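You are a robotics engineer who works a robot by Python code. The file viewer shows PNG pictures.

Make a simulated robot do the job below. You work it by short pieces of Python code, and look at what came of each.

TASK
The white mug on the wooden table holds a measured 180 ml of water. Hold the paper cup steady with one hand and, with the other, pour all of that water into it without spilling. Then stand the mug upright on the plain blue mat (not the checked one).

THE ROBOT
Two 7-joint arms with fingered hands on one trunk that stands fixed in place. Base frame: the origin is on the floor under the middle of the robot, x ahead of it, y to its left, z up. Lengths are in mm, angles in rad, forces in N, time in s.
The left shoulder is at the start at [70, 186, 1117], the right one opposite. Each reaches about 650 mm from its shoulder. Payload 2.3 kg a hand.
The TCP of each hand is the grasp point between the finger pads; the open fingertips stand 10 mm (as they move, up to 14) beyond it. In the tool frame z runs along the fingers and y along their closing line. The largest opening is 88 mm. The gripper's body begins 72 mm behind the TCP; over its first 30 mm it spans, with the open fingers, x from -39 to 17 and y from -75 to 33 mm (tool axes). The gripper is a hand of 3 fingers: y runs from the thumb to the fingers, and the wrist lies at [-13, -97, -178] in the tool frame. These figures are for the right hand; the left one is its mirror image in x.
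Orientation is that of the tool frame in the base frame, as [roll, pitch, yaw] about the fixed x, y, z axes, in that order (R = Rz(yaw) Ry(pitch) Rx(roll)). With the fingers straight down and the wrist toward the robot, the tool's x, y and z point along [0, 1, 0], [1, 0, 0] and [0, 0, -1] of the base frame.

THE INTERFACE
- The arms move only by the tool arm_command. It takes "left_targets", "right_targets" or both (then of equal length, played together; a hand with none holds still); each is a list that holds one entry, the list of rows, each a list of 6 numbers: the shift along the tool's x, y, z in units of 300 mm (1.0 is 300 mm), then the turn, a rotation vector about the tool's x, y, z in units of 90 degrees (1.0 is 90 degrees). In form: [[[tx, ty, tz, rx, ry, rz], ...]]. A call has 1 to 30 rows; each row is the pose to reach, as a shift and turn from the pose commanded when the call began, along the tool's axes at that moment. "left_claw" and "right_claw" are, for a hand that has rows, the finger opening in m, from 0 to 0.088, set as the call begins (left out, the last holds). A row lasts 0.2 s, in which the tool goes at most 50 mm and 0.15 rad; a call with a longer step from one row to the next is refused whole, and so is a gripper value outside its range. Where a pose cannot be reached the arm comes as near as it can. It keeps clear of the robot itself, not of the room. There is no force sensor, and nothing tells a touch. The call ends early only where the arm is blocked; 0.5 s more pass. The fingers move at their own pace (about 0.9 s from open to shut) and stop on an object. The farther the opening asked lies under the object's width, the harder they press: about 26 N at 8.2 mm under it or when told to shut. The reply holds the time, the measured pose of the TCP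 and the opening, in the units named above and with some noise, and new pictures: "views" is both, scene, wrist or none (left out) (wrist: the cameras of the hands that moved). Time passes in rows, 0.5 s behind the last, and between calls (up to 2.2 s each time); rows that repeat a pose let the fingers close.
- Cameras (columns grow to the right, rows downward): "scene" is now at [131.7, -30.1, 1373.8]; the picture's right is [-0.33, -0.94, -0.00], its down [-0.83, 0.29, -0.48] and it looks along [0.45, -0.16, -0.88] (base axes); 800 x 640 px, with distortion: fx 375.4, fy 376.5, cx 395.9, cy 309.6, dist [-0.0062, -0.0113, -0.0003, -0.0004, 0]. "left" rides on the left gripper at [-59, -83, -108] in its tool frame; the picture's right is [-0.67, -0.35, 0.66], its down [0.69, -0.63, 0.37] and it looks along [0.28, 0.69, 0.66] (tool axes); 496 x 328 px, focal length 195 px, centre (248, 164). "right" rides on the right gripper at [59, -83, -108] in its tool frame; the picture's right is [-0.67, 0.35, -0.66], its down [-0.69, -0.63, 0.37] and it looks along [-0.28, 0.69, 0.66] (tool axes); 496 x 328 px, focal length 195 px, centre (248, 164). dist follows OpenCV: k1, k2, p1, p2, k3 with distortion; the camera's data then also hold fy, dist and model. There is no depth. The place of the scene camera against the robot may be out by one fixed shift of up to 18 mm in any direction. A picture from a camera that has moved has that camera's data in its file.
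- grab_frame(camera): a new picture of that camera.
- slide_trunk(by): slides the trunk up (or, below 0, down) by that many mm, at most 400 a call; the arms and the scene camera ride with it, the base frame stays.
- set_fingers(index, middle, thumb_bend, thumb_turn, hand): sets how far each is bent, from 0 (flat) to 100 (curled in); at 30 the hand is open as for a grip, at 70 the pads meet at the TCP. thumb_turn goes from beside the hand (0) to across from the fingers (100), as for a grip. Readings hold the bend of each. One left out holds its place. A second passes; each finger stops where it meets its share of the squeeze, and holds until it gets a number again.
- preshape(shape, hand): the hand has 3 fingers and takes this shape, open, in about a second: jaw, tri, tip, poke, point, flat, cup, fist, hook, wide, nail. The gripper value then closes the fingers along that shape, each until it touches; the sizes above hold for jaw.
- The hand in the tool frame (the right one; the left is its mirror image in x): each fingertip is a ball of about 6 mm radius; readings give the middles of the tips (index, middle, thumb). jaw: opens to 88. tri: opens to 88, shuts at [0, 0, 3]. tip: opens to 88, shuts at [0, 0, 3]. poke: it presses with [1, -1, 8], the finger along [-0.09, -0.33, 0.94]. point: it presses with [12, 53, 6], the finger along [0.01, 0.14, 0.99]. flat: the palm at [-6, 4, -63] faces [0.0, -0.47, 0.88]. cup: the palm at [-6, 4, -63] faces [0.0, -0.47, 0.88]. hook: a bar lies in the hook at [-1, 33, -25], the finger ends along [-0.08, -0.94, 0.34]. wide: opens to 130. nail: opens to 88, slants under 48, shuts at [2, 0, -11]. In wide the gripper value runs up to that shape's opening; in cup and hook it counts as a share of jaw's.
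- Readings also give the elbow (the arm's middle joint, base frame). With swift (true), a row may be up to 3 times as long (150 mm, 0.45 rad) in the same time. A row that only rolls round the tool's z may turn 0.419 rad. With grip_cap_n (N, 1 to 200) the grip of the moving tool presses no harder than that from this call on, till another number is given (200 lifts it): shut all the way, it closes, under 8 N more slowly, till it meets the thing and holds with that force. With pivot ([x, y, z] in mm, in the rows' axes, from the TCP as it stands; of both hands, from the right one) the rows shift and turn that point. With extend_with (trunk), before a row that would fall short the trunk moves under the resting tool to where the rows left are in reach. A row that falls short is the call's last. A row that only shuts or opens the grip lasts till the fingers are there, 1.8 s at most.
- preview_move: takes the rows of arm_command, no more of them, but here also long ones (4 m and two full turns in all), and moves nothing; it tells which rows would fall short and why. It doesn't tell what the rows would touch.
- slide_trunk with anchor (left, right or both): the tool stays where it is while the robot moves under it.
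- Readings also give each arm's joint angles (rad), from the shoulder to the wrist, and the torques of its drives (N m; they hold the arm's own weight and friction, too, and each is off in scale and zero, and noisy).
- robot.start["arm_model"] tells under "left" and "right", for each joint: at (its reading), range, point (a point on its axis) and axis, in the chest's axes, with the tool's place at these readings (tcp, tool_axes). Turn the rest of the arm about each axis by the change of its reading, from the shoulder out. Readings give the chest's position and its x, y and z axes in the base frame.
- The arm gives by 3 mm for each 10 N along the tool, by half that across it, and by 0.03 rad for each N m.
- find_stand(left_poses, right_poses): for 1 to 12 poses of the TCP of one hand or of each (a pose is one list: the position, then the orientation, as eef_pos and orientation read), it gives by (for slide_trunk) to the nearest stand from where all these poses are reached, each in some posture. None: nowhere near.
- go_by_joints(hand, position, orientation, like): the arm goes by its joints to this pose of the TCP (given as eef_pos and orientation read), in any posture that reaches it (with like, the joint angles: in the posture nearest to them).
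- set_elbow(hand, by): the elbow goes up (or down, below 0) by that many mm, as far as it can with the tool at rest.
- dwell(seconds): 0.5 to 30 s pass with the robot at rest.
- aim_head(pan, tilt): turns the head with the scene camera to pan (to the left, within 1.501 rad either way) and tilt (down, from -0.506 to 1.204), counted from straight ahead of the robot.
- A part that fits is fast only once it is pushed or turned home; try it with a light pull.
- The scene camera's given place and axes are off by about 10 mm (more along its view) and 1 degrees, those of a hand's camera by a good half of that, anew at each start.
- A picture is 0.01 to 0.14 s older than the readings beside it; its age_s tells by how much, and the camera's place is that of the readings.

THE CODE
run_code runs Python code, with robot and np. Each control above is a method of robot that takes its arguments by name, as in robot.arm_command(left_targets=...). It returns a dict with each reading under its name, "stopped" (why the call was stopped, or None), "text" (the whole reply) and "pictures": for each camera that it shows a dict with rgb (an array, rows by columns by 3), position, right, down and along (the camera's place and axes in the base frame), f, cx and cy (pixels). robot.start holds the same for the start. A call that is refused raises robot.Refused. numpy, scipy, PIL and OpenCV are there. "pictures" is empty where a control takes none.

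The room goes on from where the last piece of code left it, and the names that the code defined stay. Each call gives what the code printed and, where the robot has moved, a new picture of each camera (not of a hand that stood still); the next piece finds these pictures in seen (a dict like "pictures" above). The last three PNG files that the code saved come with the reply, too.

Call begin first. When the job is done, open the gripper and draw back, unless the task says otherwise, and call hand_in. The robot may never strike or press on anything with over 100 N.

Request:
begin()

```text
The code runs in /workdir/runs/start0.
time_s: 0.0
left_eef_pos: [384.0, 39.0, 1146.8]
left_orientation: [3.141, 0.0, 1.574]
left_grip_width: 87.8
left_shape: jaw
left_bend: [30.0, 30.0, 30.0, 97.0]
left_fingertips: [[-4.8, 48.9, 1.3], [9.1, 50.2, 3.2], [0.1, -50.0, 0.5]]
left_joint angles: [2.663, 0.333, 1.164, 1.695, 1.97, 1.29, -1.922]
left_joint torques: [4.44, 1.08, 1.83, -1.67, -0.32, -0.12, 0.05]
left_elbow: [179.9, 242.5, 1310.8]
right_eef_pos: [341.2, -303.4, 1187.2]
right_orientation: [-3.14, -0.002, 1.569]
right_grip_width: 87.6
right_shape: jaw
right_bend: [30.0, 30.0, 30.0, 97.0]
right_fingertips: [[4.6, 48.5, 2.3], [-9.2, 50.3, 2.9], [-0.1, -50.3, 0.9]]
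right_joint angles: [2.857, 1.18, 1.168, 1.691, -1.318, -1.733, 0.485]
right_joint torques: [2.45, -3.7, 2.18, -0.99, -0.1, 0.38, 0.11]
right_elbow: [106.0, -389.1, 1213.9]
trunk travel left (down, up): [-675.0, 165.0]
chest position: [3.0, -2.1, 1116.7]
chest axes: [[1.0, 0.0, -0.0034], [0.0, 1.0, 0.0021], [0.0034, -0.0021, 1.0]]
head pan, tilt: [-0.34, 1.063]
at 0 s; pictures: scene, right, left
```

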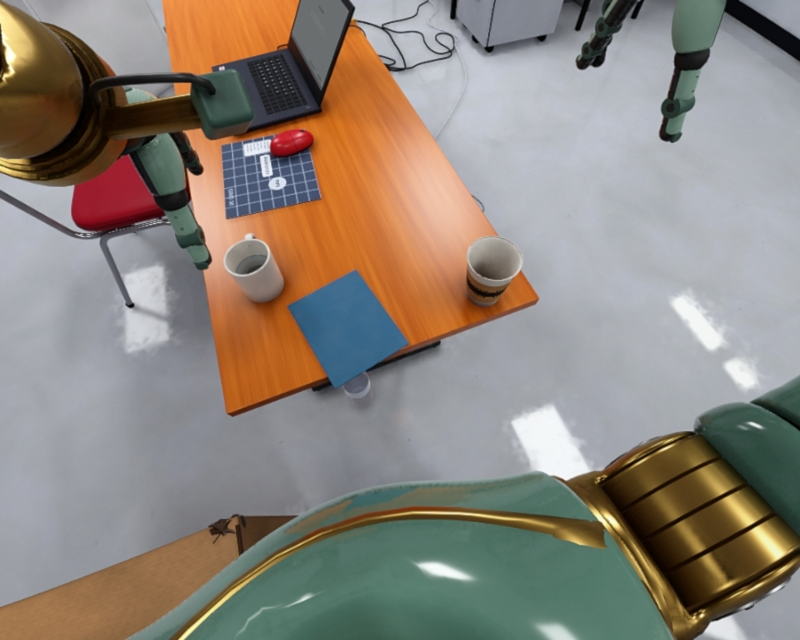

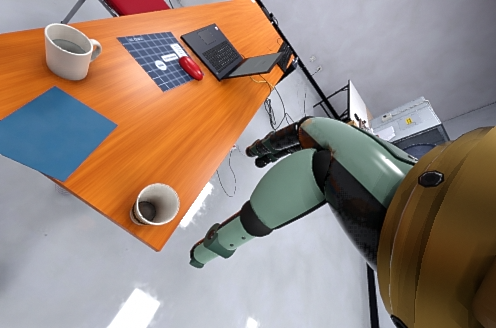

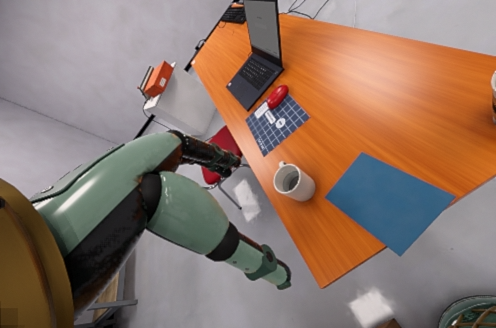

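```python
import json, cv2
from PIL import Image
s=robot.start
for k,v in s.items():
    if k not in('pictures','text'): print(k, v)
for k,p in s['pictures'].items():
    print(k,{a:b for a,b in p.items() if a!='rgb'})
    Image.fromarray(p['rgb']).save(f's_{k}.png')
im=Image.fromarray(s['pictures']['scene']['rgb']).crop((180,180,580,440)).resize((1600,1040),Image.LANCZOS); im.save('z.png')
import os; print(os.getcwd())
```

```text
stopped None
time_s 0.0
left_eef_pos [384.0, 39.0, 1146.8]
left_orientation [3.141, 0.0, 1.574]
left_grip_width 87.8
left_shape jaw
left_bend [30.0, 30.0, 30.0, 97.0]
left_fingertips [[-4.8, 48.9, 1.3], [9.1, 50.2, 3.2], [0.1, -50.0, 0.5]]
left_joint angles [2.663, 0.333, 1.164, 1.695, 1.97, 1.29, -1.922]
left_joint torques [4.44, 1.08, 1.83, -1.67, -0.32, -0.12, 0.05]
left_elbow [179.9, 242.5, 1310.8]
right_eef_pos [341.2, -303.4, 1187.2]
right_orientation [-3.14, -0.002, 1.569]
right_grip_width 87.6
right_shape jaw
right_bend [30.0, 30.0, 30.0, 97.0]
right_fingertips [[4.6, 48.5, 2.3], [-9.2, 50.3, 2.9], [-0.1, -50.3, 0.9]]
right_joint angles [2.857, 1.18, 1.168, 1.691, -1.318, -1.733, 0.485]
right_joint torques [2.45, -3.7, 2.18, -0.99, -0.1, 0.38, 0.11]
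right_elbow [106.0, -389.1, 1213.9]
trunk travel left (down, up) [-675.0, 165.0]
chest position [3.0, -2.1, 1116.7]
chest axes [[1.0, 0.0, -0.0034], [0.0, 1.0, 0.0021], [0.0034, -0.0021, 1.0]]
head pan, tilt [-0.34, 1.063]
arm_model {'left': {'at': [2.66302, 0.33283, 1.16501, 1.69489, 1.97065, 1.2898, -1.92091], 'range': [[-1.15192, 2.96706], [-0.40143, 2.56563], [-2.56563, 2.56563], [0.03491, 2.51327], [-2.86234, 2.86234], [-2.00713, 2.00713], [-3.00197, 3.00197]], 'point': [[66.2, 134.5, -0.3], [66.2, 188.2, -0.4], [95.9, 210.8, 57.2], [176.4, 243.4, 193.7], [216.8, 187.5, 212.0], [278.7, 57.9, 209.7], [312.1, 57.7, 166.0]], 'axis': [[0.0, -1.0, 0.0021], [-0.8892, 0.0009, 0.4575], [-0.4324, -0.3284, -0.8397], [0.758, 0.372, -0.5358], [-0.4311, 0.9022, 0.0166], [0.746, 0.346, 0.569], [-0.6072, 0.0026, 0.7945]], 'slides': [False, False, False, False, False, False, False], 'tcp': [376.8, 44.6, 32.5], 'tool_axes': [[-0.001, 1.0, -0.0041], [1.0, 0.001, 0.0068], [0.0068, -0.0041, -1.0]]}, 'right': {'at': [2.85658, 1.18037, 1.16797, 1.69192, -1.31807, -1.73311, 0.48538], 'range': [[-1.15192, 2.96706], [-0.40143, 2.56563], [-2.56563, 2.56563], [0.03491, 2.51327], [-2.86234, 2.86234], [-2.00713, 2.00713], [-3.00197, 3.00197]], 'point': [[66.2, -129.9, 0.2], [66.2, -183.6, 0.3], [73.5, -247.1, 25.5], [104.5, -387.0, 100.7], [148.9, -376.0, 155.5], [234.5, -309.8, 250.0], [267.9, -310.0, 206.3]], 'axis': [[0.0, -1.0, 0.0021], [0.9606, -0.0006, -0.2779], [0.1057, -0.924, 0.3674], [-0.7829, 0.1504, 0.6036], [0.5958, 0.4606, 0.6579], [0.3692, -0.8846, 0.285], [0.6076, -0.0023, -0.7942]], 'slides': [False, False, False, False, False, False, False], 'tcp': [332.7, -297.6, 72.9], 'tool_axes': [[0.0015, 1.0, -0.0018], [1.0, -0.0015, 0.0073], [0.0073, -0.0018, -1.0]]}}
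scene {'position': array([ 131.7,  -30.1, 1373.8]), 'right': array([-3.335e-01, -9.428e-01, -8.000e-04]), 'down': array([-0.8257,  0.2925, -0.4823]), 'along': array([ 0.4549, -0.1602, -0.876 ]), 'f': 375.4, 'cx': 395.9, 'cy': 309.6, 'fy': 376.5, 'dist': array([-0.0062, -0.0113, -0.0003, -0.0004,  0.    ]), 'model': 'radial', 'age_s': 0.028}
right {'position': array([ 256.9, -243.6, 1294.8]), 'right': array([ 0.3467, -0.6727,  0.6536]), 'down': array([-0.6314, -0.6827, -0.3677]), 'along': array([ 0.6936, -0.2852, -0.6615]), 'f': 195.0, 'cx': 248.0, 'cy': 164.0, 'age_s': 0.018}
left {'position': array([ 301.1,  -19.9, 1256.1]), 'right': array([-0.3491, -0.67  , -0.6551]), 'down': array([-0.63  ,  0.6854, -0.3653]), 'along': array([ 0.6937,  0.2852, -0.6614]), 'f': 195.0, 'cx': 248.0, 'cy': 164.0, 'age_s': 0.014}
/workdir/runs/start0
at 0 s; pictures: s_right.png, s_left.png, z.png
```

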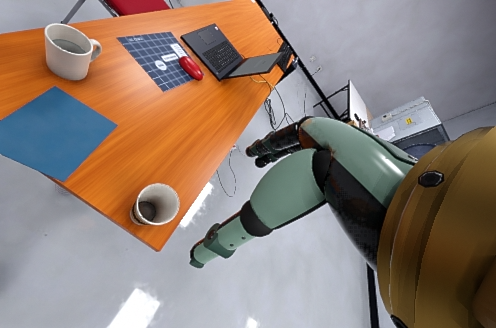

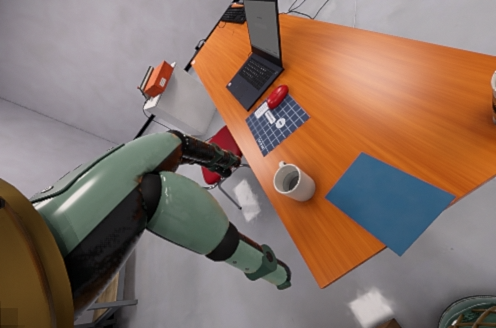

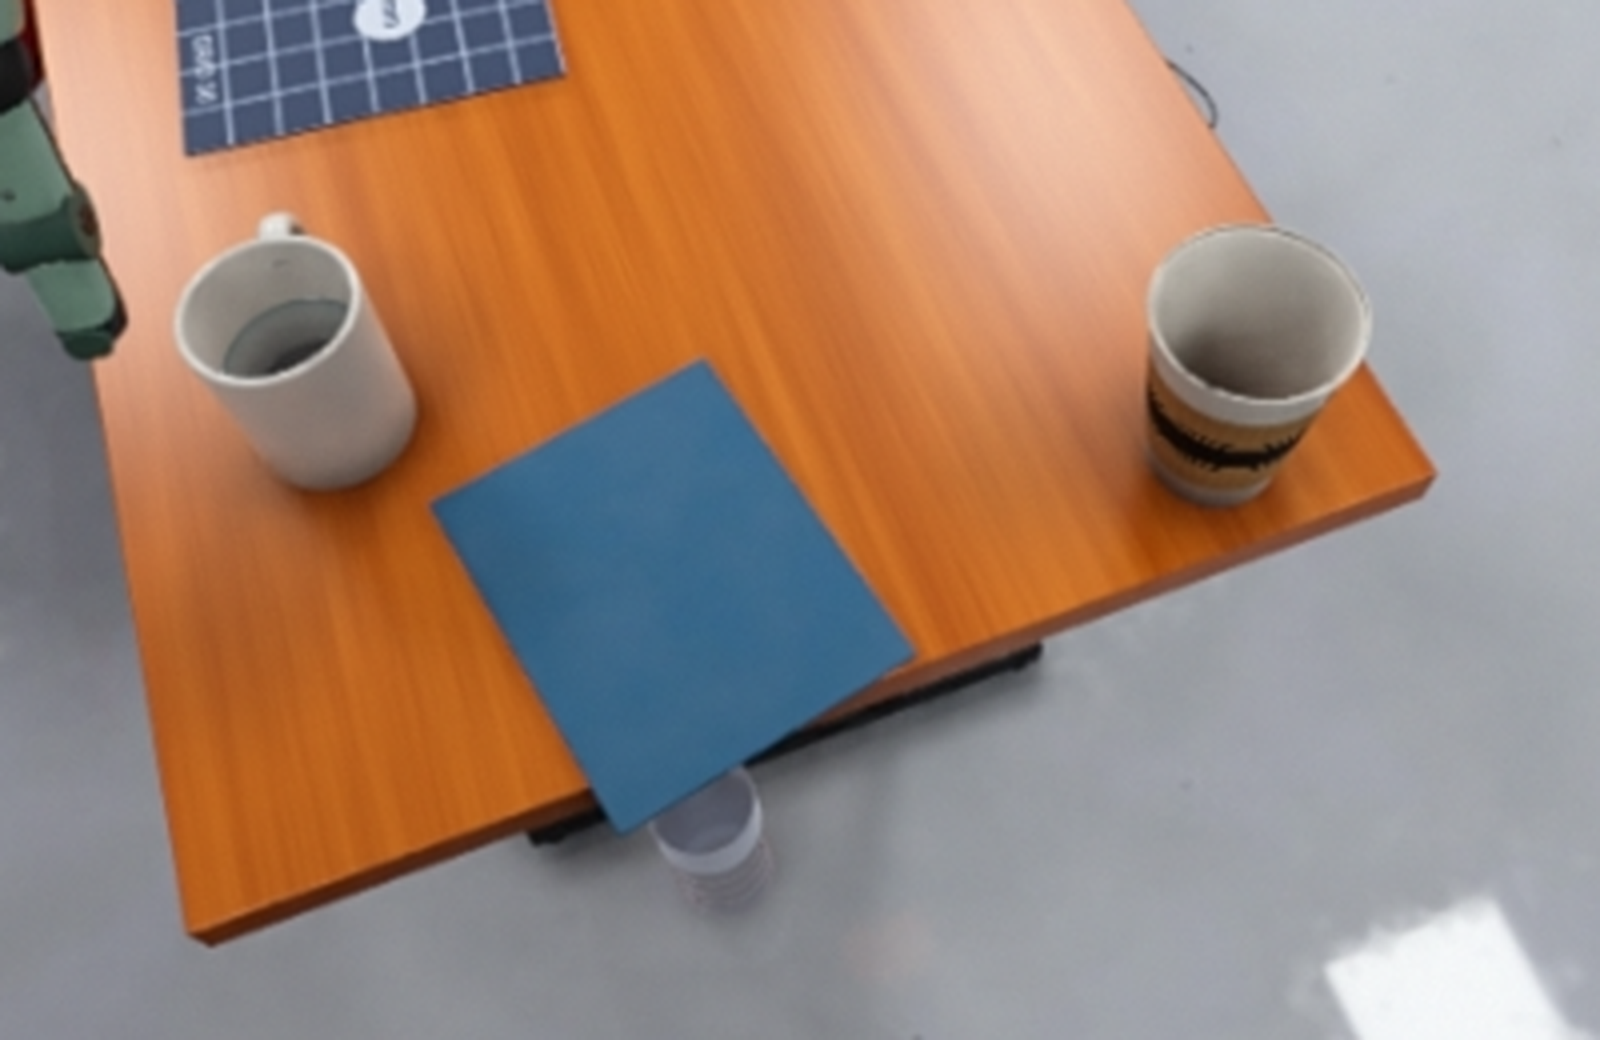

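```python
from scipy.spatial.transform import Rotation as Rot
from scipy.optimize import least_squares
def ray(p,u,v):
    fy=p.get('fy',p['f'])
    x=(u-p['cx'])/p['f']; y=(v-p['cy'])/fy
    if 'dist' in p:
        K=np.array([[p['f'],0,p['cx']],[0,fy,p['cy']],[0,0,1]])
        x,y=cv2.undistortPoints(np.array([[[u,v]]],float),K,np.array(p['dist'],float))[0,0]
    d=np.array(p['right'])*x+np.array(p['down'])*y+np.array(p['along'])
    return np.array(p['position'],float),d/np.linalg.norm(d)
def proj(p,X):
    X=np.atleast_2d(X)-np.array(p['position'])
    c=np.stack([X@p['right'],X@p['down'],X@p['along']],1)
    x=c[:,0]/c[:,2]; y=c[:,1]/c[:,2]
    if 'dist' in p:
        k1,k2,p1,p2,k3=p['dist']; r2=x*x+y*y; g=1+k1*r2+k2*r2**2+k3*r2**3
        x,y=x*g+2*p1*x*y+p2*(r2+2*x*x), y*g+p1*(r2+2*y*y)+2*p2*x*y
    return np.stack([x*p['f']+p['cx'],y*p.get('fy',p['f'])+p['cy']],1)
def tri(obs):
    A=np.zeros((3,3));b=np.zeros(3);rs=[]
    for p,u,v in obs:
        o,d=ray(p,u,v);M=np.eye(3)-np.outer(d,d);A+=M;b+=M@o;rs.append((o,M))
    X=np.linalg.solve(A,b)
    return X.round(1),[round(float(np.linalg.norm(M@(X-o))),1) for o,M in rs]
def onz(p,u,v,z):
    o,d=ray(p,u,v); return o+d*(z-o[2])/d[2]
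def zoom(p,box,k,name):
    im=Image.fromarray(p['rgb']).crop(box); im=im.resize((im.width*k,im.height*k),Image.BICUBIC); im.save(name); 
P0=s['pictures']
zoom(P0['right'],(0,0,260,270),5,'a.png')
zoom(P0['left'],(236,60,496,300),5,'b.png')
```

```text
at 0 s; pictures: a.png, b.png
```

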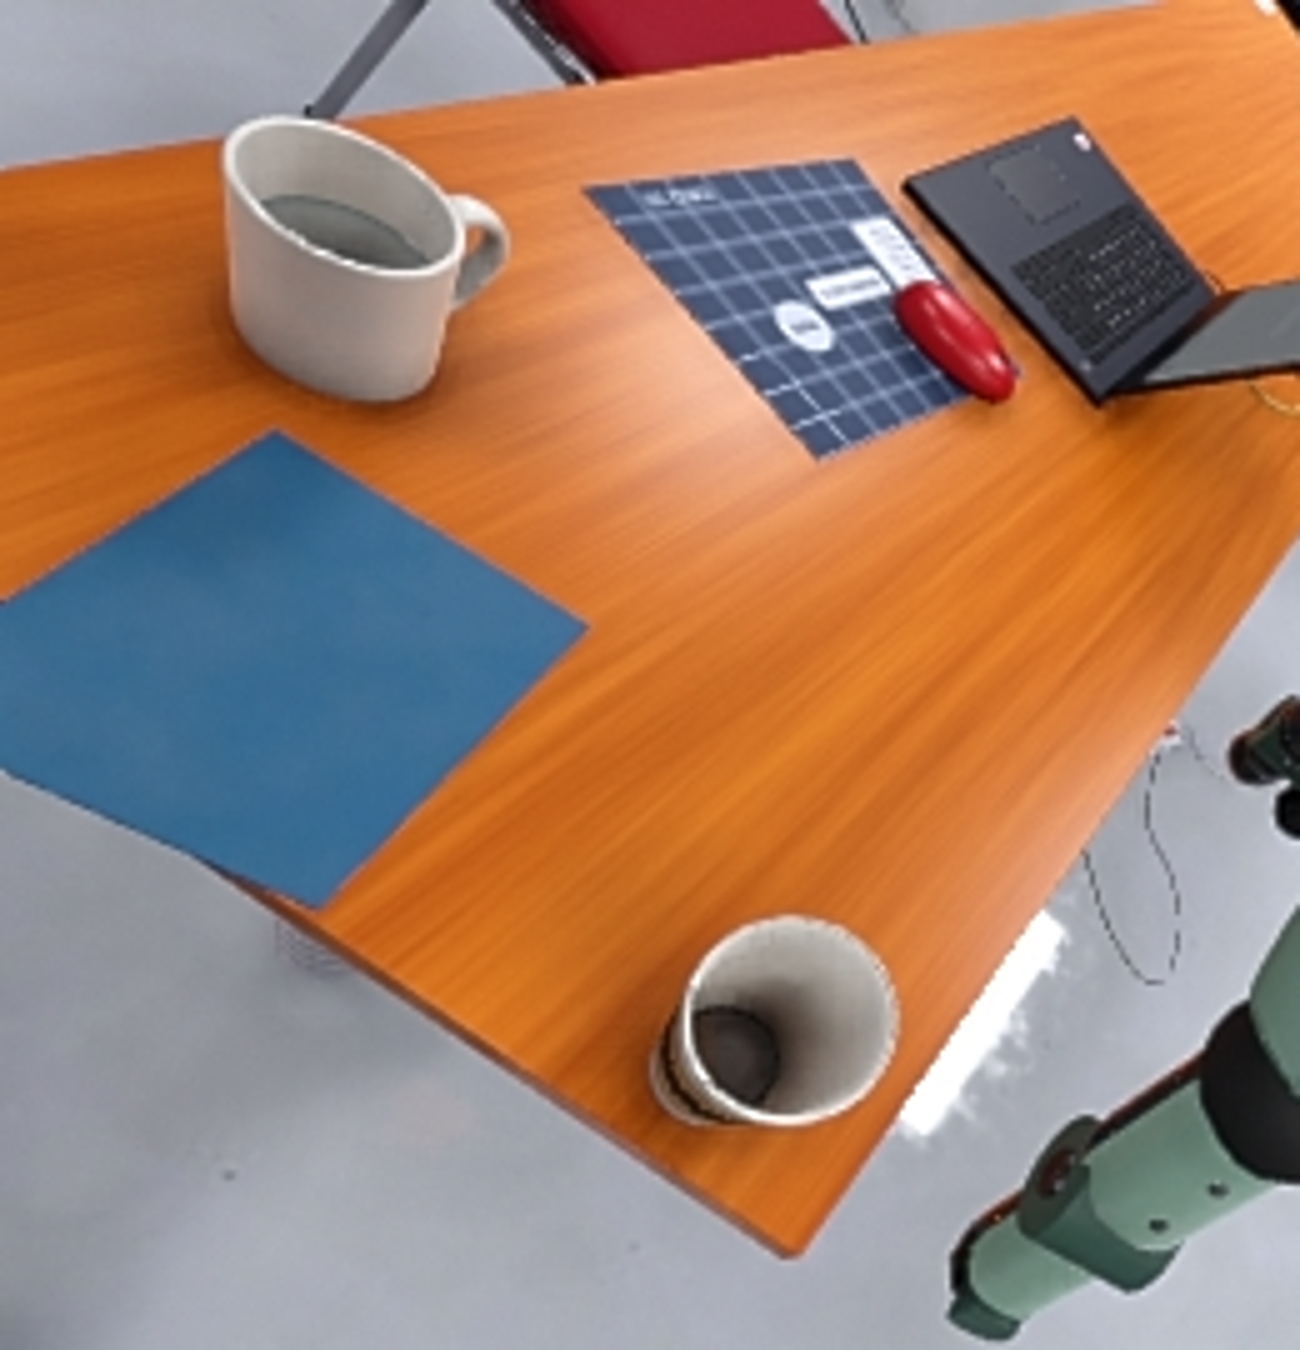

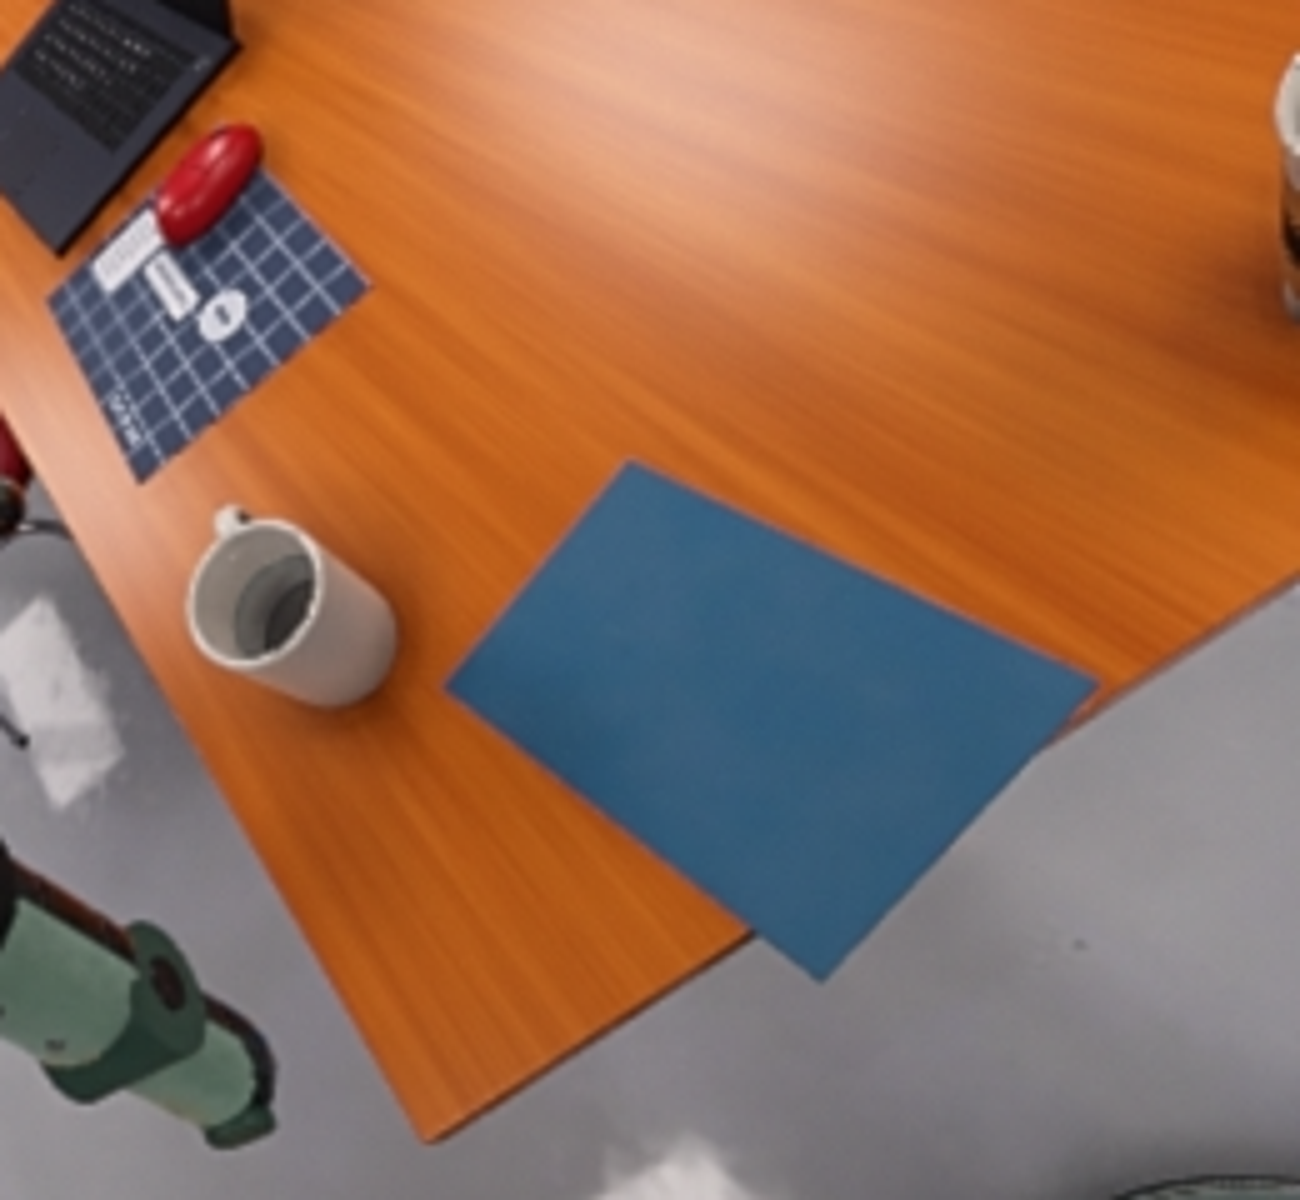

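```python
S=lambda x,y:(P0['scene'],180+x/4-.5,180+y/4-.5)
Rr=lambda x,y:(P0['right'],x/5-.5,y/5-.5)
L=lambda x,y:(P0['left'],236+x/5-.5,60+y/5-.5)
pts={'matFL':[S(431,505),Rr(277,428),L(443,686)],'matFR':[S(704,358),Rr(589,627),L(631,459)],'matNR':[S(916,655),Rr(318,908),L(1099,685)],'matNL':[S(620,835),L(823,983)],
'chkNL':[S(186,156),Rr(582,188),L(142,484)],'chkNR':[S(567,73),Rr(818,461),L(372,287)],'tabL':[S(188,932),L(427,1140)],'tabR':[S(1437,472),Rr(797,1255)],
'mugrim':[S(268,311),Rr(343,196),L(256,596)],'cuprim':[S(1259,315),Rr(792,1020)]}
for k,o in pts.items():
    print(k,tri(o), tri(o[1:]) if len(o)>2 else '')
```

```text
matFL (array([522.3,  47.5, 776.1]), [5.6, 5.0, 0.8]) (array([522.8,  47.3, 781. ]), [2.1, 2.1])
matFR (array([550. , -92.4, 780.4]), [2.8, 1.5, 2.6]) (array([552.5, -90.7, 776.4]), [1.3, 1.3])
matNR (array([ 374.8, -130.6,  778.2]), [7.7, 4.2, 5.2]) (array([ 377.5, -127. ,  772.9]), [2.3, 2.3])
matNL (array([347.8,   9. , 748. ]), [3.7, 3.7]) 
chkNL (array([774.1, 123. , 775.1]), [5.0, 3.8, 3.3]) (array([765.4, 116.6, 787. ]), [1.5, 1.5])
chkNR (array([750.9, -77.6, 780.1]), [1.7, 0.3, 1.6]) (array([752.6, -77. , 777.2]), [0.6, 0.6])
tabL (array([376.6, 195.3, 726.4]), [2.9, 2.9]) 
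tabR (array([ 358. , -360.7,  833.1]), [4.1, 4.1]) 
mugrim (array([580.1,  79.9, 861.9]), [2.9, 3.9, 1.8]) (array([577.4,  76.8, 868.1]), [2.4, 2.4])
cuprim (array([ 406.4, -285.4,  911.1]), [0.5, 0.5])
at 0 s; pictures: none, as the robot has not moved
```

```python
from scipy.spatial.transform import Slerp
last={k:v for k,v in s.items()}
def upd(r):
    for k,v in r.items():
        if k not in ('pictures',): last[k]=v
    return r
def meas(h,r=None):
    r=r or last
    return np.array(r[h+'_eef_pos'],float),Rot.from_euler('xyz',r[h+'_orientation'])
AM=s['arm_model']
def fk(h,q,allp=False):
    m=AM[h]; R=np.eye(3); t=np.zeros(3); pts=[]
    for i in range(7):
        a=np.array(m['axis'][i]);a=a/np.linalg.norm(a);p=np.array(m['point'][i])
        pts.append(R@p+t)
        Ri=Rot.from_rotvec(a*(q[i]-m['at'][i])).as_matrix()
        t=R@(p-Ri@p)+t; R=R@Ri
    P=R@np.array(m['tcp'])+t; RR=R@np.array(m['tool_axes']).T
    return (P,RR,pts) if allp else (P,RR)
shots=[]
def keep(r,tag=''):
    for k,p in r['pictures'].items():
        d=dict(p); d['cam']=k; d['tag']=tag
        if k!='scene': d['pose']=meas(k,r if k+'_eef_pos' in r else last)
        d['rd']={a:b for a,b in last.items() if a not in('pictures','arm_model','text')}
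        shots.append(d); print('shot',len(shots)-1,k,tag)
keep(s,'start')
r=upd(robot.aim_head(pan=-0.1,tilt=0.9)); keep(r,'head1'); print(r['text'])
print(robot.grab_frame(camera='left').keys())
```

```text
shot 0 scene start
shot 1 right start
shot 2 left start
shot 3 scene head1
time_s: 1.2
left_eef_pos: [383.7, 39.2, 1146.9]
left_orientation: [-3.14, -0.001, 1.574]
left_grip_width: 87.8
left_shape: jaw
left_bend: [30.0, 30.0, 30.0, 97.0]
left_fingertips: [[-4.8, 48.9, 1.3], [9.1, 50.2, 3.2], [0.1, -50.0, 0.5]]
left_joint angles: [2.663, 0.333, 1.166, 1.695, 1.972, 1.292, -1.922]
left_joint torques: [4.28, 0.86, 1.63, -1.56, -0.33, -0.17, 0.04]
left_elbow: [179.9, 242.5, 1310.8]
right_eef_pos: [340.8, -303.2, 1187.0]
right_orientation: [-3.14, -0.003, 1.569]
right_grip_width: 87.6
right_shape: jaw
right_bend: [30.0, 30.0, 30.0, 97.0]
right_fingertips: [[4.6, 48.5, 2.3], [-9.2, 50.3, 2.9], [-0.1, -50.3, 0.9]]
right_joint angles: [2.857, 1.182, 1.168, 1.693, -1.318, -1.733, 0.487]
right_joint torques: [2.38, -3.87, 2.11, -0.99, -0.11, 0.4, 0.1]
right_elbow: [109.7, -390.8, 1220.5]
trunk travel left (down, up): [-675.0, 165.0]
chest position: [2.9, -2.1, 1116.7]
chest axes: [[1.0, 0.0, -0.0033], [0.0, 1.0, 0.0021], [0.0033, -0.0021, 1.0]]
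head pan, tilt: [-0.101, 0.899]
dict_keys(['stopped', 'text', 'taken', 'pictures'])
at 1 s; pictures: scene
```

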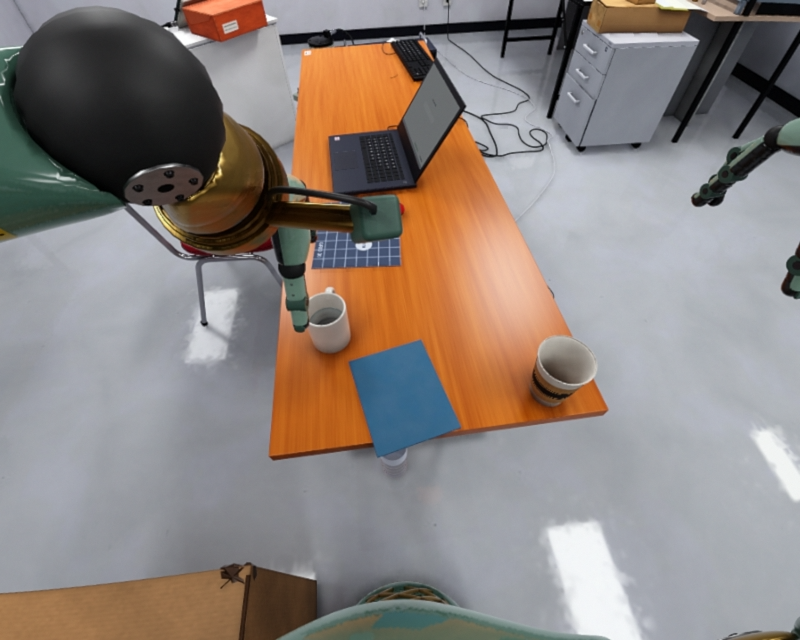

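```python
r=upd(robot.aim_head(pan=1.0,tilt=1.2)); keep(r,'headL'); Image.fromarray(r['pictures']['scene']['rgb']).save('a.png')
r=upd(robot.aim_head(pan=-1.2,tilt=1.1)); keep(r,'headR'); Image.fromarray(r['pictures']['scene']['rgb']).save('b.png')
r=upd(robot.aim_head(pan=-0.2,tilt=0.95)); keep(r,'head2')
```

```text
shot 4 scene headL
shot 5 scene headR
shot 6 scene head2
at 7 s; pictures: scene, a.png, b.png
```

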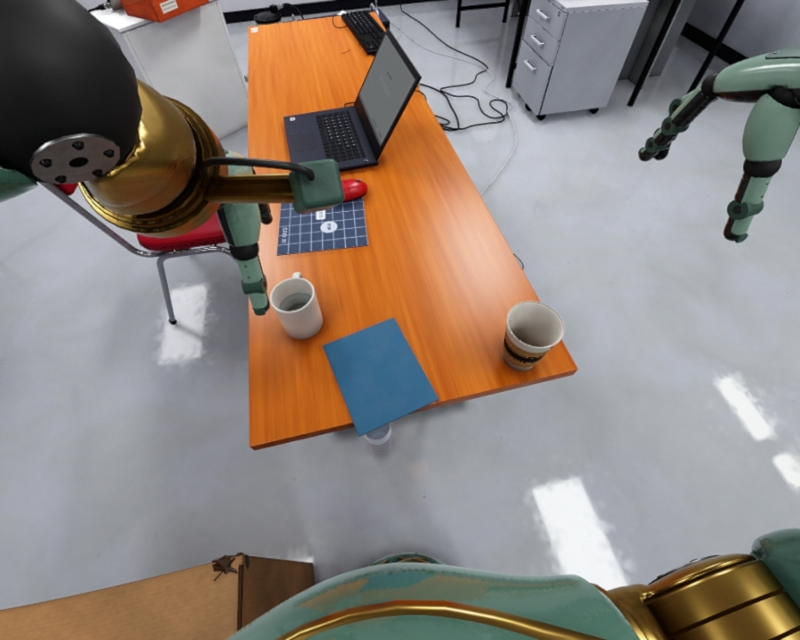

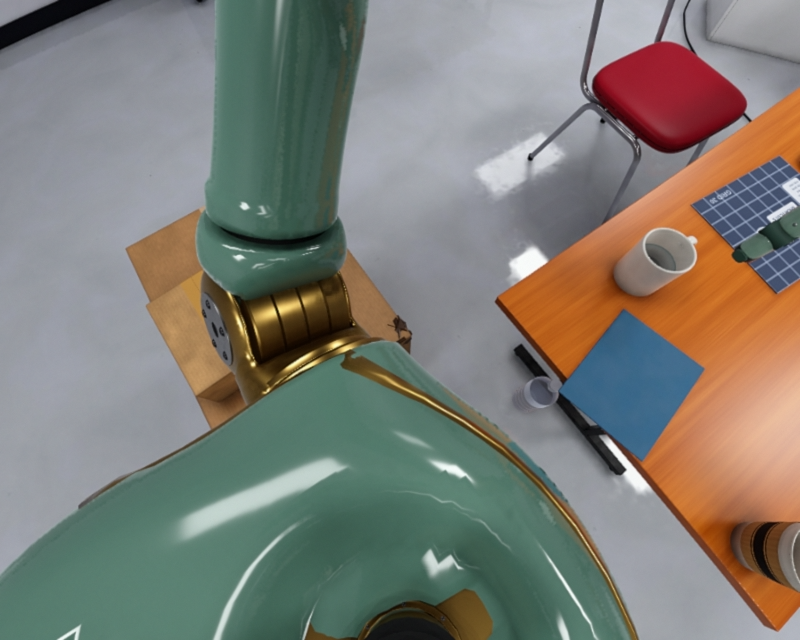

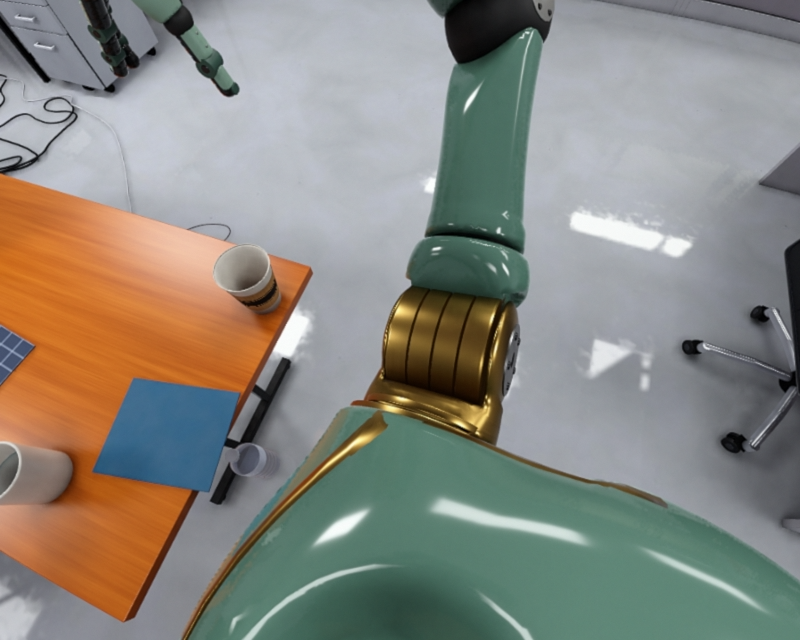

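```python
print('box',tri([(shots[6],243,556),(shots[3],250,565),(shots[4],411,334),(shots[0],243,517)]))
cmd={h:meas(h) for h in('left','right')}
def rows_of(h,poses,base=None):
    p0,R0=base or cmd[h]
    return [list(map(float,np.r_[R0.inv().apply(p-p0)/300,(R0.inv()*R).as_rotvec()/(np.pi/2)])) for p,R in poses]
def interp(a,b,n,ease=True):
    sl=Slerp([0,1],Rot.concatenate([a[1],b[1]])); out=[]
    for i in range(1,n+1):
        t=i/n
        if ease: t=(1-np.cos(np.pi*t))/2
        out.append((a[0]+(b[0]-a[0])*t,sl(t)))
    return out
def nsteps(a,b,v=30,w=0.09):
    return int(max(2,np.ceil(1.57*np.linalg.norm(b[0]-a[0])/v),np.ceil(1.57*(a[1].inv()*b[1]).magnitude()/w)))
def report(r,hs=('left','right')):
    print('t',r.get('time_s'),'stopped',r['stopped'])
    for h in hs:
        p,R=meas(h); print(h,p,'err',(p-cmd[h][0]).round(1),np.degrees((R*cmd[h][1].inv()).as_rotvec()).round(1),'w',last[h+'_grip_width'],'q',last[h+'_joint angles'],'elb',last[h+'_elbow'])
def play(paths,views='none',**kw):
    n=max(len(v) for v in paths.values())
    paths={h:v+[v[-1]]*(n-len(v)) for h,v in paths.items()}
    for i in range(0,n,30):
        a={h+'_targets':[rows_of(h,v[i:i+30])] for h,v in paths.items()}
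        if views!='none' and i+30>=n: a['views']=views
        r=upd(robot.arm_command(**a,**kw))
        for h,v in paths.items(): cmd[h]=v[i:i+30][-1]
        if r['stopped']:
            print('STOPPED',r['text']); break
    report(r,list(paths)); return r
def go(views='none',v=30,w=0.09,kw={},**tg):
    n=max(nsteps(cmd[h],t,v,w) for h,t in tg.items())
    return play({h:interp(cmd[h],t,n) for h,t in tg.items()},views,**kw)
def prev(h,poses):
    r=robot.preview_move(**{h+'_targets':[rows_of(h,poses)]}); print(r['text']); return r
def snap(*cams,tag=''):
    for c in cams:
        r=robot.grab_frame(camera=c); keep(r,tag)
A=lambda *a:np.array(a,float)
Rz=lambda d:Rot.from_euler('z',d,degrees=True)
Ry=lambda d:Rot.from_euler('y',d,degrees=True)
Rx=lambda d:Rot.from_euler('x',d,degrees=True)
D=Rot.from_euler('xyz',[np.pi,0,np.pi/2])
tl=(A(430,130,1030),D); tr=(A(330,-230,1060),D)
prev('left',interp(cmd['left'],tl,5)); prev('right',interp(cmd['right'],tr,5))
```

```text
box (array([221.1, 214. , 676.8]), [3.3, 1.1, 13.6, 10.3])
every row is in reach
left fingertips at the last pose, as now bent (base frame): [[479.0, 127.0, 1029.0], [480.0, 141.0, 1028.0], [380.0, 132.0, 1030.0]]
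every row is in reach
right fingertips at the last pose, as now bent (base frame): [[378.0, -223.0, 1058.0], [379.0, -237.0, 1057.0], [279.0, -228.0, 1059.0]]
at 7 s; pictures: scene
```

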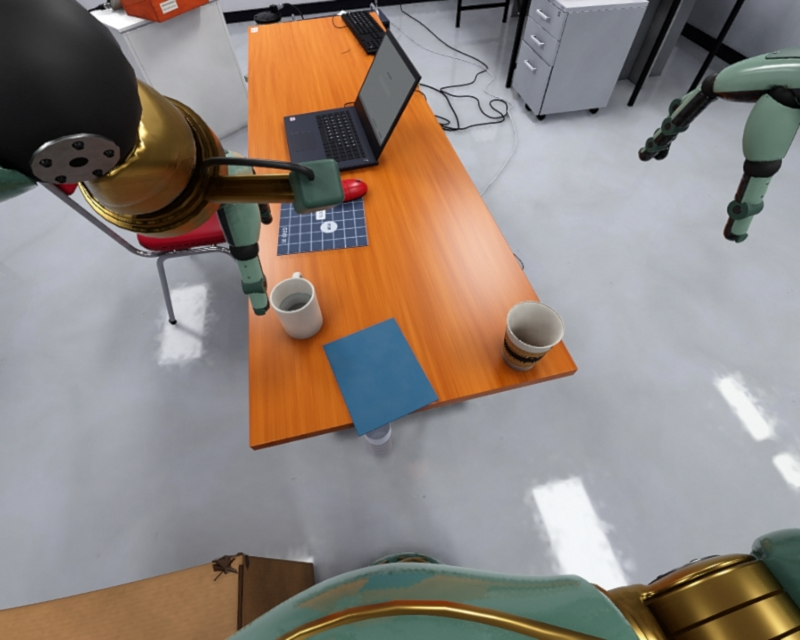

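```python
r=go(left=tl,right=tr); robot.dwell(seconds=0.5); snap('left','right','scene',tag='v1')
```

```text
t 10.0 stopped None
left [ 430.8  132.  1030.3] err [0.8 2.  0.3] [0.1 0.1 0.2] w 87.8 q [2.473, 0.635, 0.866, 1.991, 1.539, 0.986, -1.85] elb [202.8, 308.5, 1257.7]
right [ 328.  -228.  1060.1] err [-2.   2.   0.1] [ 0.2  0.1 -0.1] w 87.7 q [2.615, 1.36, 1.155, 2.379, -1.534, -1.492, 1.004] elb [111.1, -405.6, 1171.4]
shot 7 left v1
shot 8 right v1
shot 9 scene v1
at 11 s; pictures: scene, right, left
```

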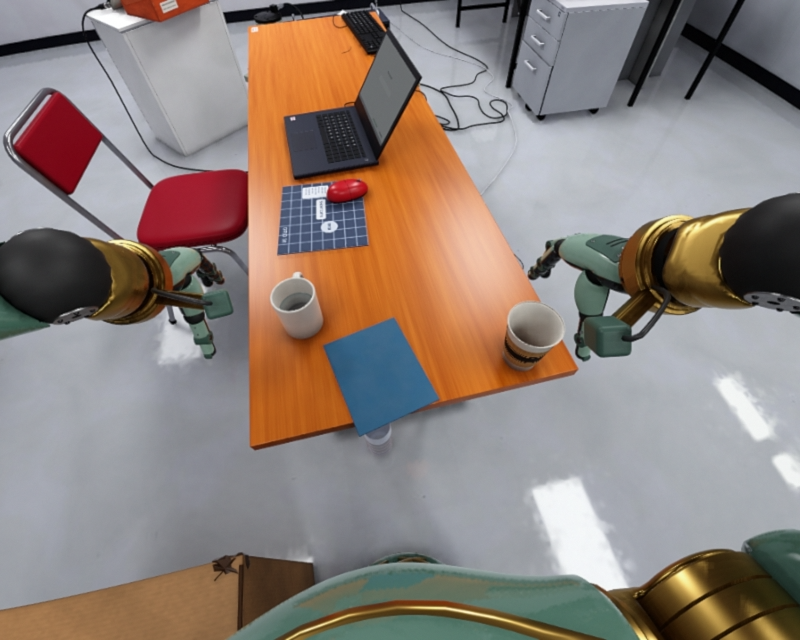

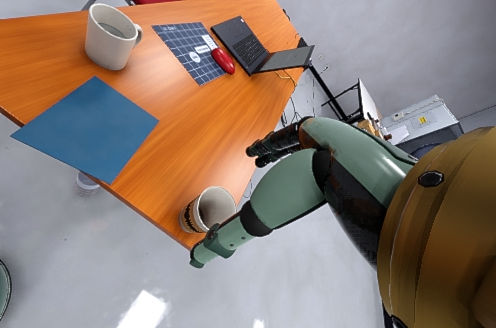

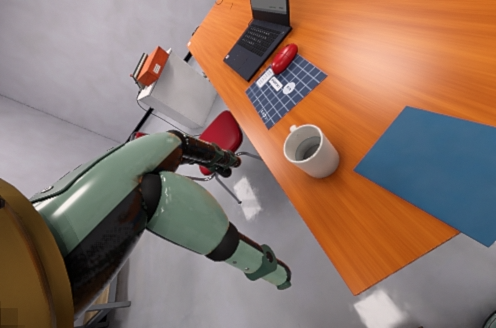

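```python
def RL(psi,d=0): return Rz(psi)*Ry(90+d)
def RR(psi,d=0): return Rz(psi)*Ry(90+d)*Rz(180)
def chest(): return np.array(last['chest position'],float),np.array(last['chest axes'],float).T
for h in('left','right'):
    c,C=chest(); P,R_=fk(h,last[h+'_joint angles']); print(h,(c+C@P).round(1),last[h+'_eef_pos'])
def ik(h,pose,q0,cz,elb=None,wq=1.0,we=0.02):
    c,C=chest(); c=c.copy(); c[2]=cz
    lo,hi=np.array(AM[h]['range']).T
    def f(q):
        P,R_,pts=fk(h,q,True)
        e=[(c+C@P-pose[0]),Rot.from_matrix(C@R_@pose[1].as_matrix().T).as_rotvec()*300,(q-q0)*wq*0.3]
        if elb is not None: e.append((c+C@pts[3]-elb)*we)
        return np.concatenate(e)
    r=least_squares(f,np.clip(q0,lo+1e-3,hi-1e-3),bounds=(lo,hi))
    P,R_,pts=fk(h,r.x,True)
    return r.x,np.linalg.norm(r.fun[:6]),c+C@pts[3],c+C@pts[5]
rng=np.random.default_rng(0)
def allik(h,pose,cz,elb,n=14):
    lo,hi=np.array(AM[h]['range']).T; out=[]
    for i in range(n):
        q,e,E,W=ik(h,pose,rng.uniform(lo,hi),cz,elb,wq=0.01)
        if e<3 and not any(np.abs(q-o).max()<0.2 for o in out):
            out.append(q); print('  ',q.round(2),round(e,1),E.round(),W.round())
    return out
for cz in(1000,):
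    print('L grasp'); allik('left',(A(580,78,832),RL(-40,12)),cz,A(170,300,850))
    print('R grasp'); allik('right',(A(408,-285,835),RR(45,12)),cz,A(50,-330,830))
    print('L prepour'); allik('left',(A(430,-200,950),RL(-80,12)),cz,A(250,150,850))
```

```text
left [ 427.   133.  1030.9] [430.8, 132.0, 1030.3]
right [ 325.3 -226.5 1061. ] [328.0, -228.0, 1060.1]
L grasp
   [ 1.88 -0.39 -0.14  1.52 -2.86 -1.01 -1.55] 0.1 [ 280.  103. 1042.] [382. 117. 856.]
   [ 0.73  0.41  2.2   1.52 -0.42  0.82 -0.46] 0.0 [225. 260. 846.] [382. 117. 857.]
   [ 1.24  0.52  1.43  1.52  2.86 -1.   -3.  ] 0.1 [267. 281. 928.] [382. 117. 857.]
   [ 0.73  0.41  2.2   1.52  2.72 -0.82  2.68] 0.0 [225. 260. 846.] [382. 117. 857.]
R grasp
   [ 2.35  2.04  0.35  2.12  2.37 -0.23 -3.  ] 0.1 [  17. -393.  917.] [ 215. -341.  859.]
   [-0.31  0.34 -2.57  2.12 -1.99 -0.71  0.84] 0.1 [  25. -274.  792.] [ 215. -341.  860.]
   [ 2.97  1.42 -0.68  2.12 -1.15  0.79  0.9 ] 0.1 [  91. -413. 1017.] [ 215. -341.  859.]
   [-0.31  0.34 -2.57  2.12  1.15  0.71 -2.3 ] 0.1 [  25. -273.  792.] [ 215. -341.  859.]
   [ 2.67  2.54  0.46  2.12  1.09  0.43 -2.05] 0.0 [   5. -322.  827.] [ 215. -341.  859.]
L prepour
   [ 0.88 -0.16  2.16  1.68  0.03  0.97 -1.08] 0.0 [250. 132. 867.] [304. -43. 975.]
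at 11 s; pictures: none, as the robot has not moved
```

```python
for cz in(1000,1060):
  for psi in (30,50,70):
    print('R',cz,psi)
    for q0 in ([0.3,0.6,2.2,2.1,-1,0.5,0.5],[1.2,1.2,1.5,2.1,-1.5,-1,0.5],[0.3,0.6,2.2,2.1,1,-0.5,-1.5]):
        q,e,E,W=ik('right',(A(408,-285,835),RR(psi,12)),np.array(q0),cz); print('  ',q.round(2),round(e,1),E.round(),W.round())
```

```text
R 1000 30
   [ 0.22  1.57  2.12  2.3  -0.75  1.04  0.43] 0.0 [  86. -414.  983.] [ 207. -289.  860.]
   [ 1.02  1.57  1.32  2.3  -0.75  1.04  0.43] 0.0 [  87. -414.  983.] [ 207. -289.  860.]
   [ 0.22  1.57  2.12  2.3   2.4  -1.04 -2.72] 0.0 [  86. -414.  983.] [ 207. -289.  859.]
R 1000 50
   [ 0.28  1.68  2.07  2.05 -1.36  0.64  1.06] 0.0 [  79. -415. 1008.] [ 220. -358.  860.]
   [ 1.16  1.67  1.26  2.05 -1.38  0.54  1.02] 0.0 [  66. -415.  994.] [ 220. -358.  860.]
   [ 0.27  1.68  2.08  2.05  1.78 -0.64 -2.08] 0.0 [  79. -415. 1008.] [ 220. -358.  859.]
R 1000 70
   [ 0.26  1.58  2.22  1.67 -2.45  0.63  2.07] 0.0 [  88. -414.  989.] [ 257. -418.  860.]
   [ 1.13  1.58  1.37  1.67  0.68 -0.63 -1.06] 0.0 [  87. -414.  987.] [ 257. -418.  859.]
   [ 0.29  1.58  2.2   1.67  0.69 -0.63 -1.07] 0.0 [  88. -414.  988.] [ 257. -418.  859.]
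R 1060 30
   [ 0.05  1.35  2.19  2.07 -0.95  1.01  0.48] 0.0 [  87. -404.  992.] [ 207. -289.  860.]
   [ 0.74  1.38  1.42  2.07 -0.92  1.13  0.59] 0.0 [ 111. -406. 1010.] [ 207. -289.  860.]
   [ 0.13  1.36  2.09  2.07  2.2  -1.03 -2.64] 0.0 [  90. -405.  995.] [ 207. -289.  859.]
R 1060 50
   [ 0.15  1.46  2.1   1.84 -1.53  0.68  1.1 ] 0.0 [  88. -410. 1018.] [ 220. -358.  860.]
   [ 0.85  1.47  1.35  1.84 -1.48  0.76  1.11] 0.0 [ 100. -411. 1027.] [ 220. -358.  860.]
   [ 0.11  1.46  2.15  1.83  1.61 -0.68 -2.04] 0.0 [  87. -410. 1017.] [ 220. -358.  859.]
R 1060 70
   [ 0.56  1.4   1.8   1.46 -2.41  0.75  1.95] 0.0 [ 107. -407. 1010.] [ 257. -418.  860.]
   [ 1.06  1.39  1.2   1.46 -2.25  0.81  1.86] 0.0 [ 120. -406. 1022.] [ 257. -418.  860.]
   [ 0.32  1.38  2.09  1.46  0.63 -0.72 -1.13] 0.0 [ 101. -406. 1004.] [ 257. -418.  859.]
at 11 s; pictures: none, as the robot has not moved
```

```python
ims=[]
for i,(u,v) in [(0,(243,517)),(3,(250,565)),(4,(400,334)),(6,(243,556))]:
    ims.append(np.array(Image.fromarray(shots[i]['rgb']).crop((u-60,v-50,u+90,v+50)).resize((750,500),Image.BICUBIC))); print(shots[i]['position'])
Image.fromarray(np.vstack([np.hstack(ims[:2]),np.hstack(ims[2:])])).save('a.png')
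```

```text
[ 131.7  -30.1 1373.8]
[ 150.3  -12.6 1388.4]
[  91.3   54.7 1364. ]
[ 144.9  -21.5 1383.7]
at 11 s; pictures: a.png
```

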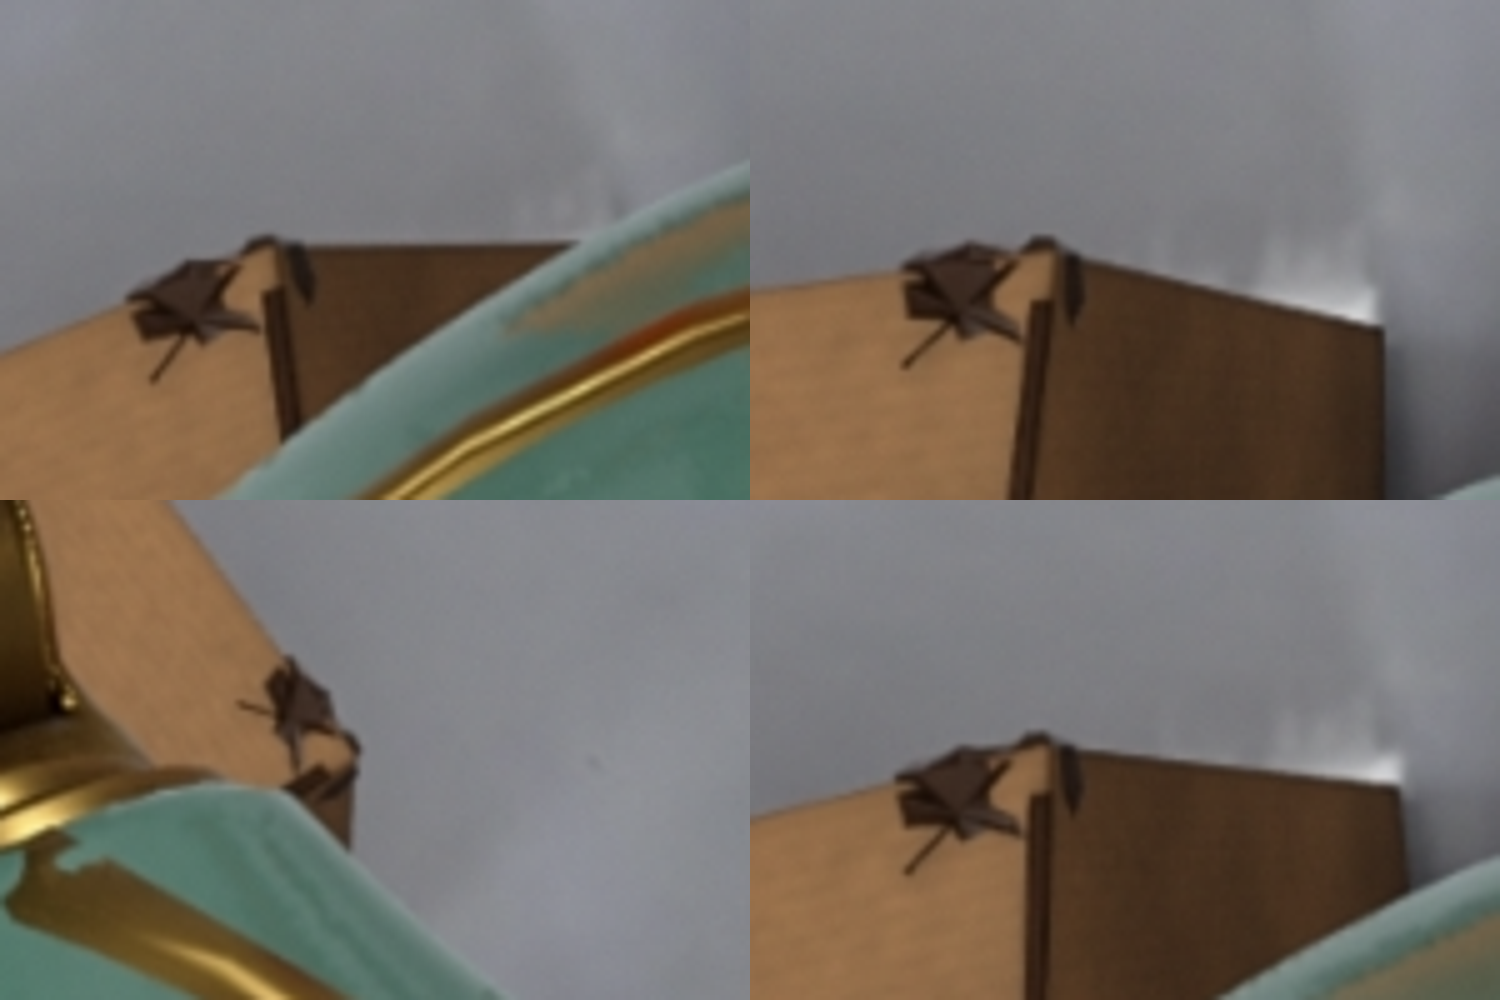

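```python
b=onz(shots[3],316.5,580,0); print(b,onz(shots[6],313,563,0))
for z in(300,400,500,600,700): print(z,proj(shots[3],[b[0],b[1],z]).round())
hl=(A(470,170,1010),RL(-40,35)); hr=(A(340,-350,1040),RR(45,35))
prev('left',interp(cmd['left'],hl,20)); prev('right',interp(cmd['right'],hr,20))
```

```text
[232.18541781 222.41442803   0.        ] [227.98079996 223.16826716   0.        ]
300 [[295. 574.]]
400 [[286. 571.]]
500 [[274. 567.]]
600 [[259. 562.]]
700 [[240. 557.]]
every row is in reach
left fingertips at the last pose, as now bent (base frame): [[505.0, 206.0, 1014.0], [500.0, 211.0, 1002.0], [438.0, 133.0, 1010.0]]
every row is in reach
right fingertips at the last pose, as now bent (base frame): [[377.0, -380.0, 1044.0], [372.0, -385.0, 1031.0], [304.0, -312.0, 1040.0]]
at 11 s; pictures: scene
```

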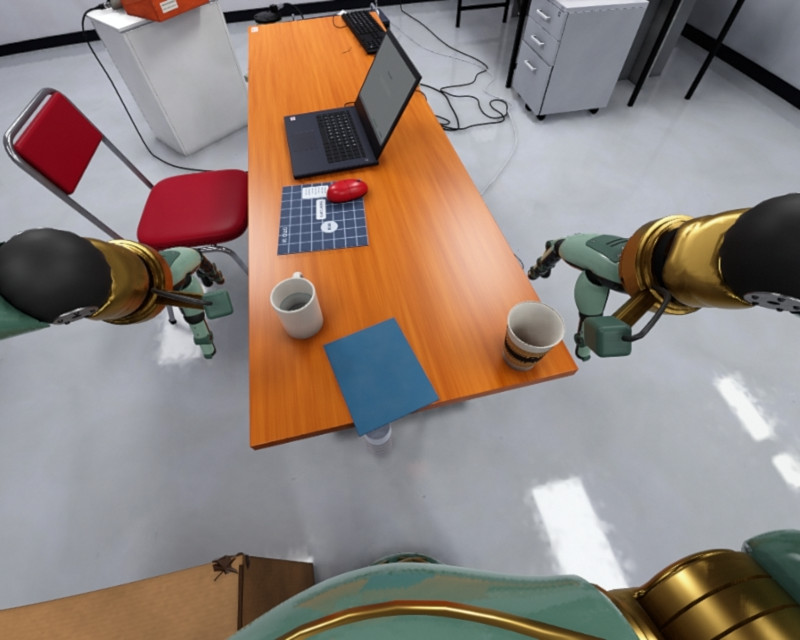

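```python
for z in(650,750,850): print(z,[onz(shots[4],u,v,z).round() for u,v in[(147,305),(198,398),(200,272),(127,248)]])
r=go(left=hl,right=(A(370,-360,1040),RR(45,35))); upd(robot.dwell(seconds=0.5)); report(r); snap('left','right','scene',tag='v2')
```

```text
650 [array([-188.,  577.,  650.]), array([-169.,  342.,  650.]), array([-66., 589., 650.]), array([-180.,  733.,  650.])]
750 [array([-149.,  504.,  750.]), array([-133.,  302.,  750.]), array([-44., 514., 750.]), array([-142.,  638.,  750.])]
850 [array([-109.,  431.,  850.]), array([-96., 262., 850.]), array([-22., 439., 850.]), array([-104.,  543.,  850.])]
t 15.4 stopped None
left [ 469.1  171.9 1010.4] err [-0.9  1.9  0.4] [-0.   0.2 -0.1] w 87.8 q [2.108, 1.037, 0.885, 2.321, 0.436, 1.124, -0.237] elb [192.4, 371.6, 1170.7]
right [ 369.3 -358.  1039.6] err [-0.7  2.  -0.4] [-0.2 -0.   0.1] w 87.7 q [2.566, 2.197, 1.117, 2.192, -1.815, -1.101, 1.178] elb [14.7, -384.5, 1013.1]
t 15.4 stopped None
left [ 469.1  171.9 1010.4] err [-0.9  1.9  0.4] [ 0.   0.1 -0.1] w 87.8 q [2.108, 1.037, 0.885, 2.321, 0.436, 1.124, -0.237] elb [192.4, 371.6, 1170.7]
right [ 369.3 -358.  1039.7] err [-0.7  2.  -0.3] [-0.2 -0.   0.1] w 87.7 q [2.566, 2.197, 1.117, 2.192, -1.815, -1.103, 1.18] elb [14.7, -384.5, 1013.1]
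shot 10 left v2
shot 11 right v2
shot 12 scene v2
at 16 s; pictures: scene, right, left
```

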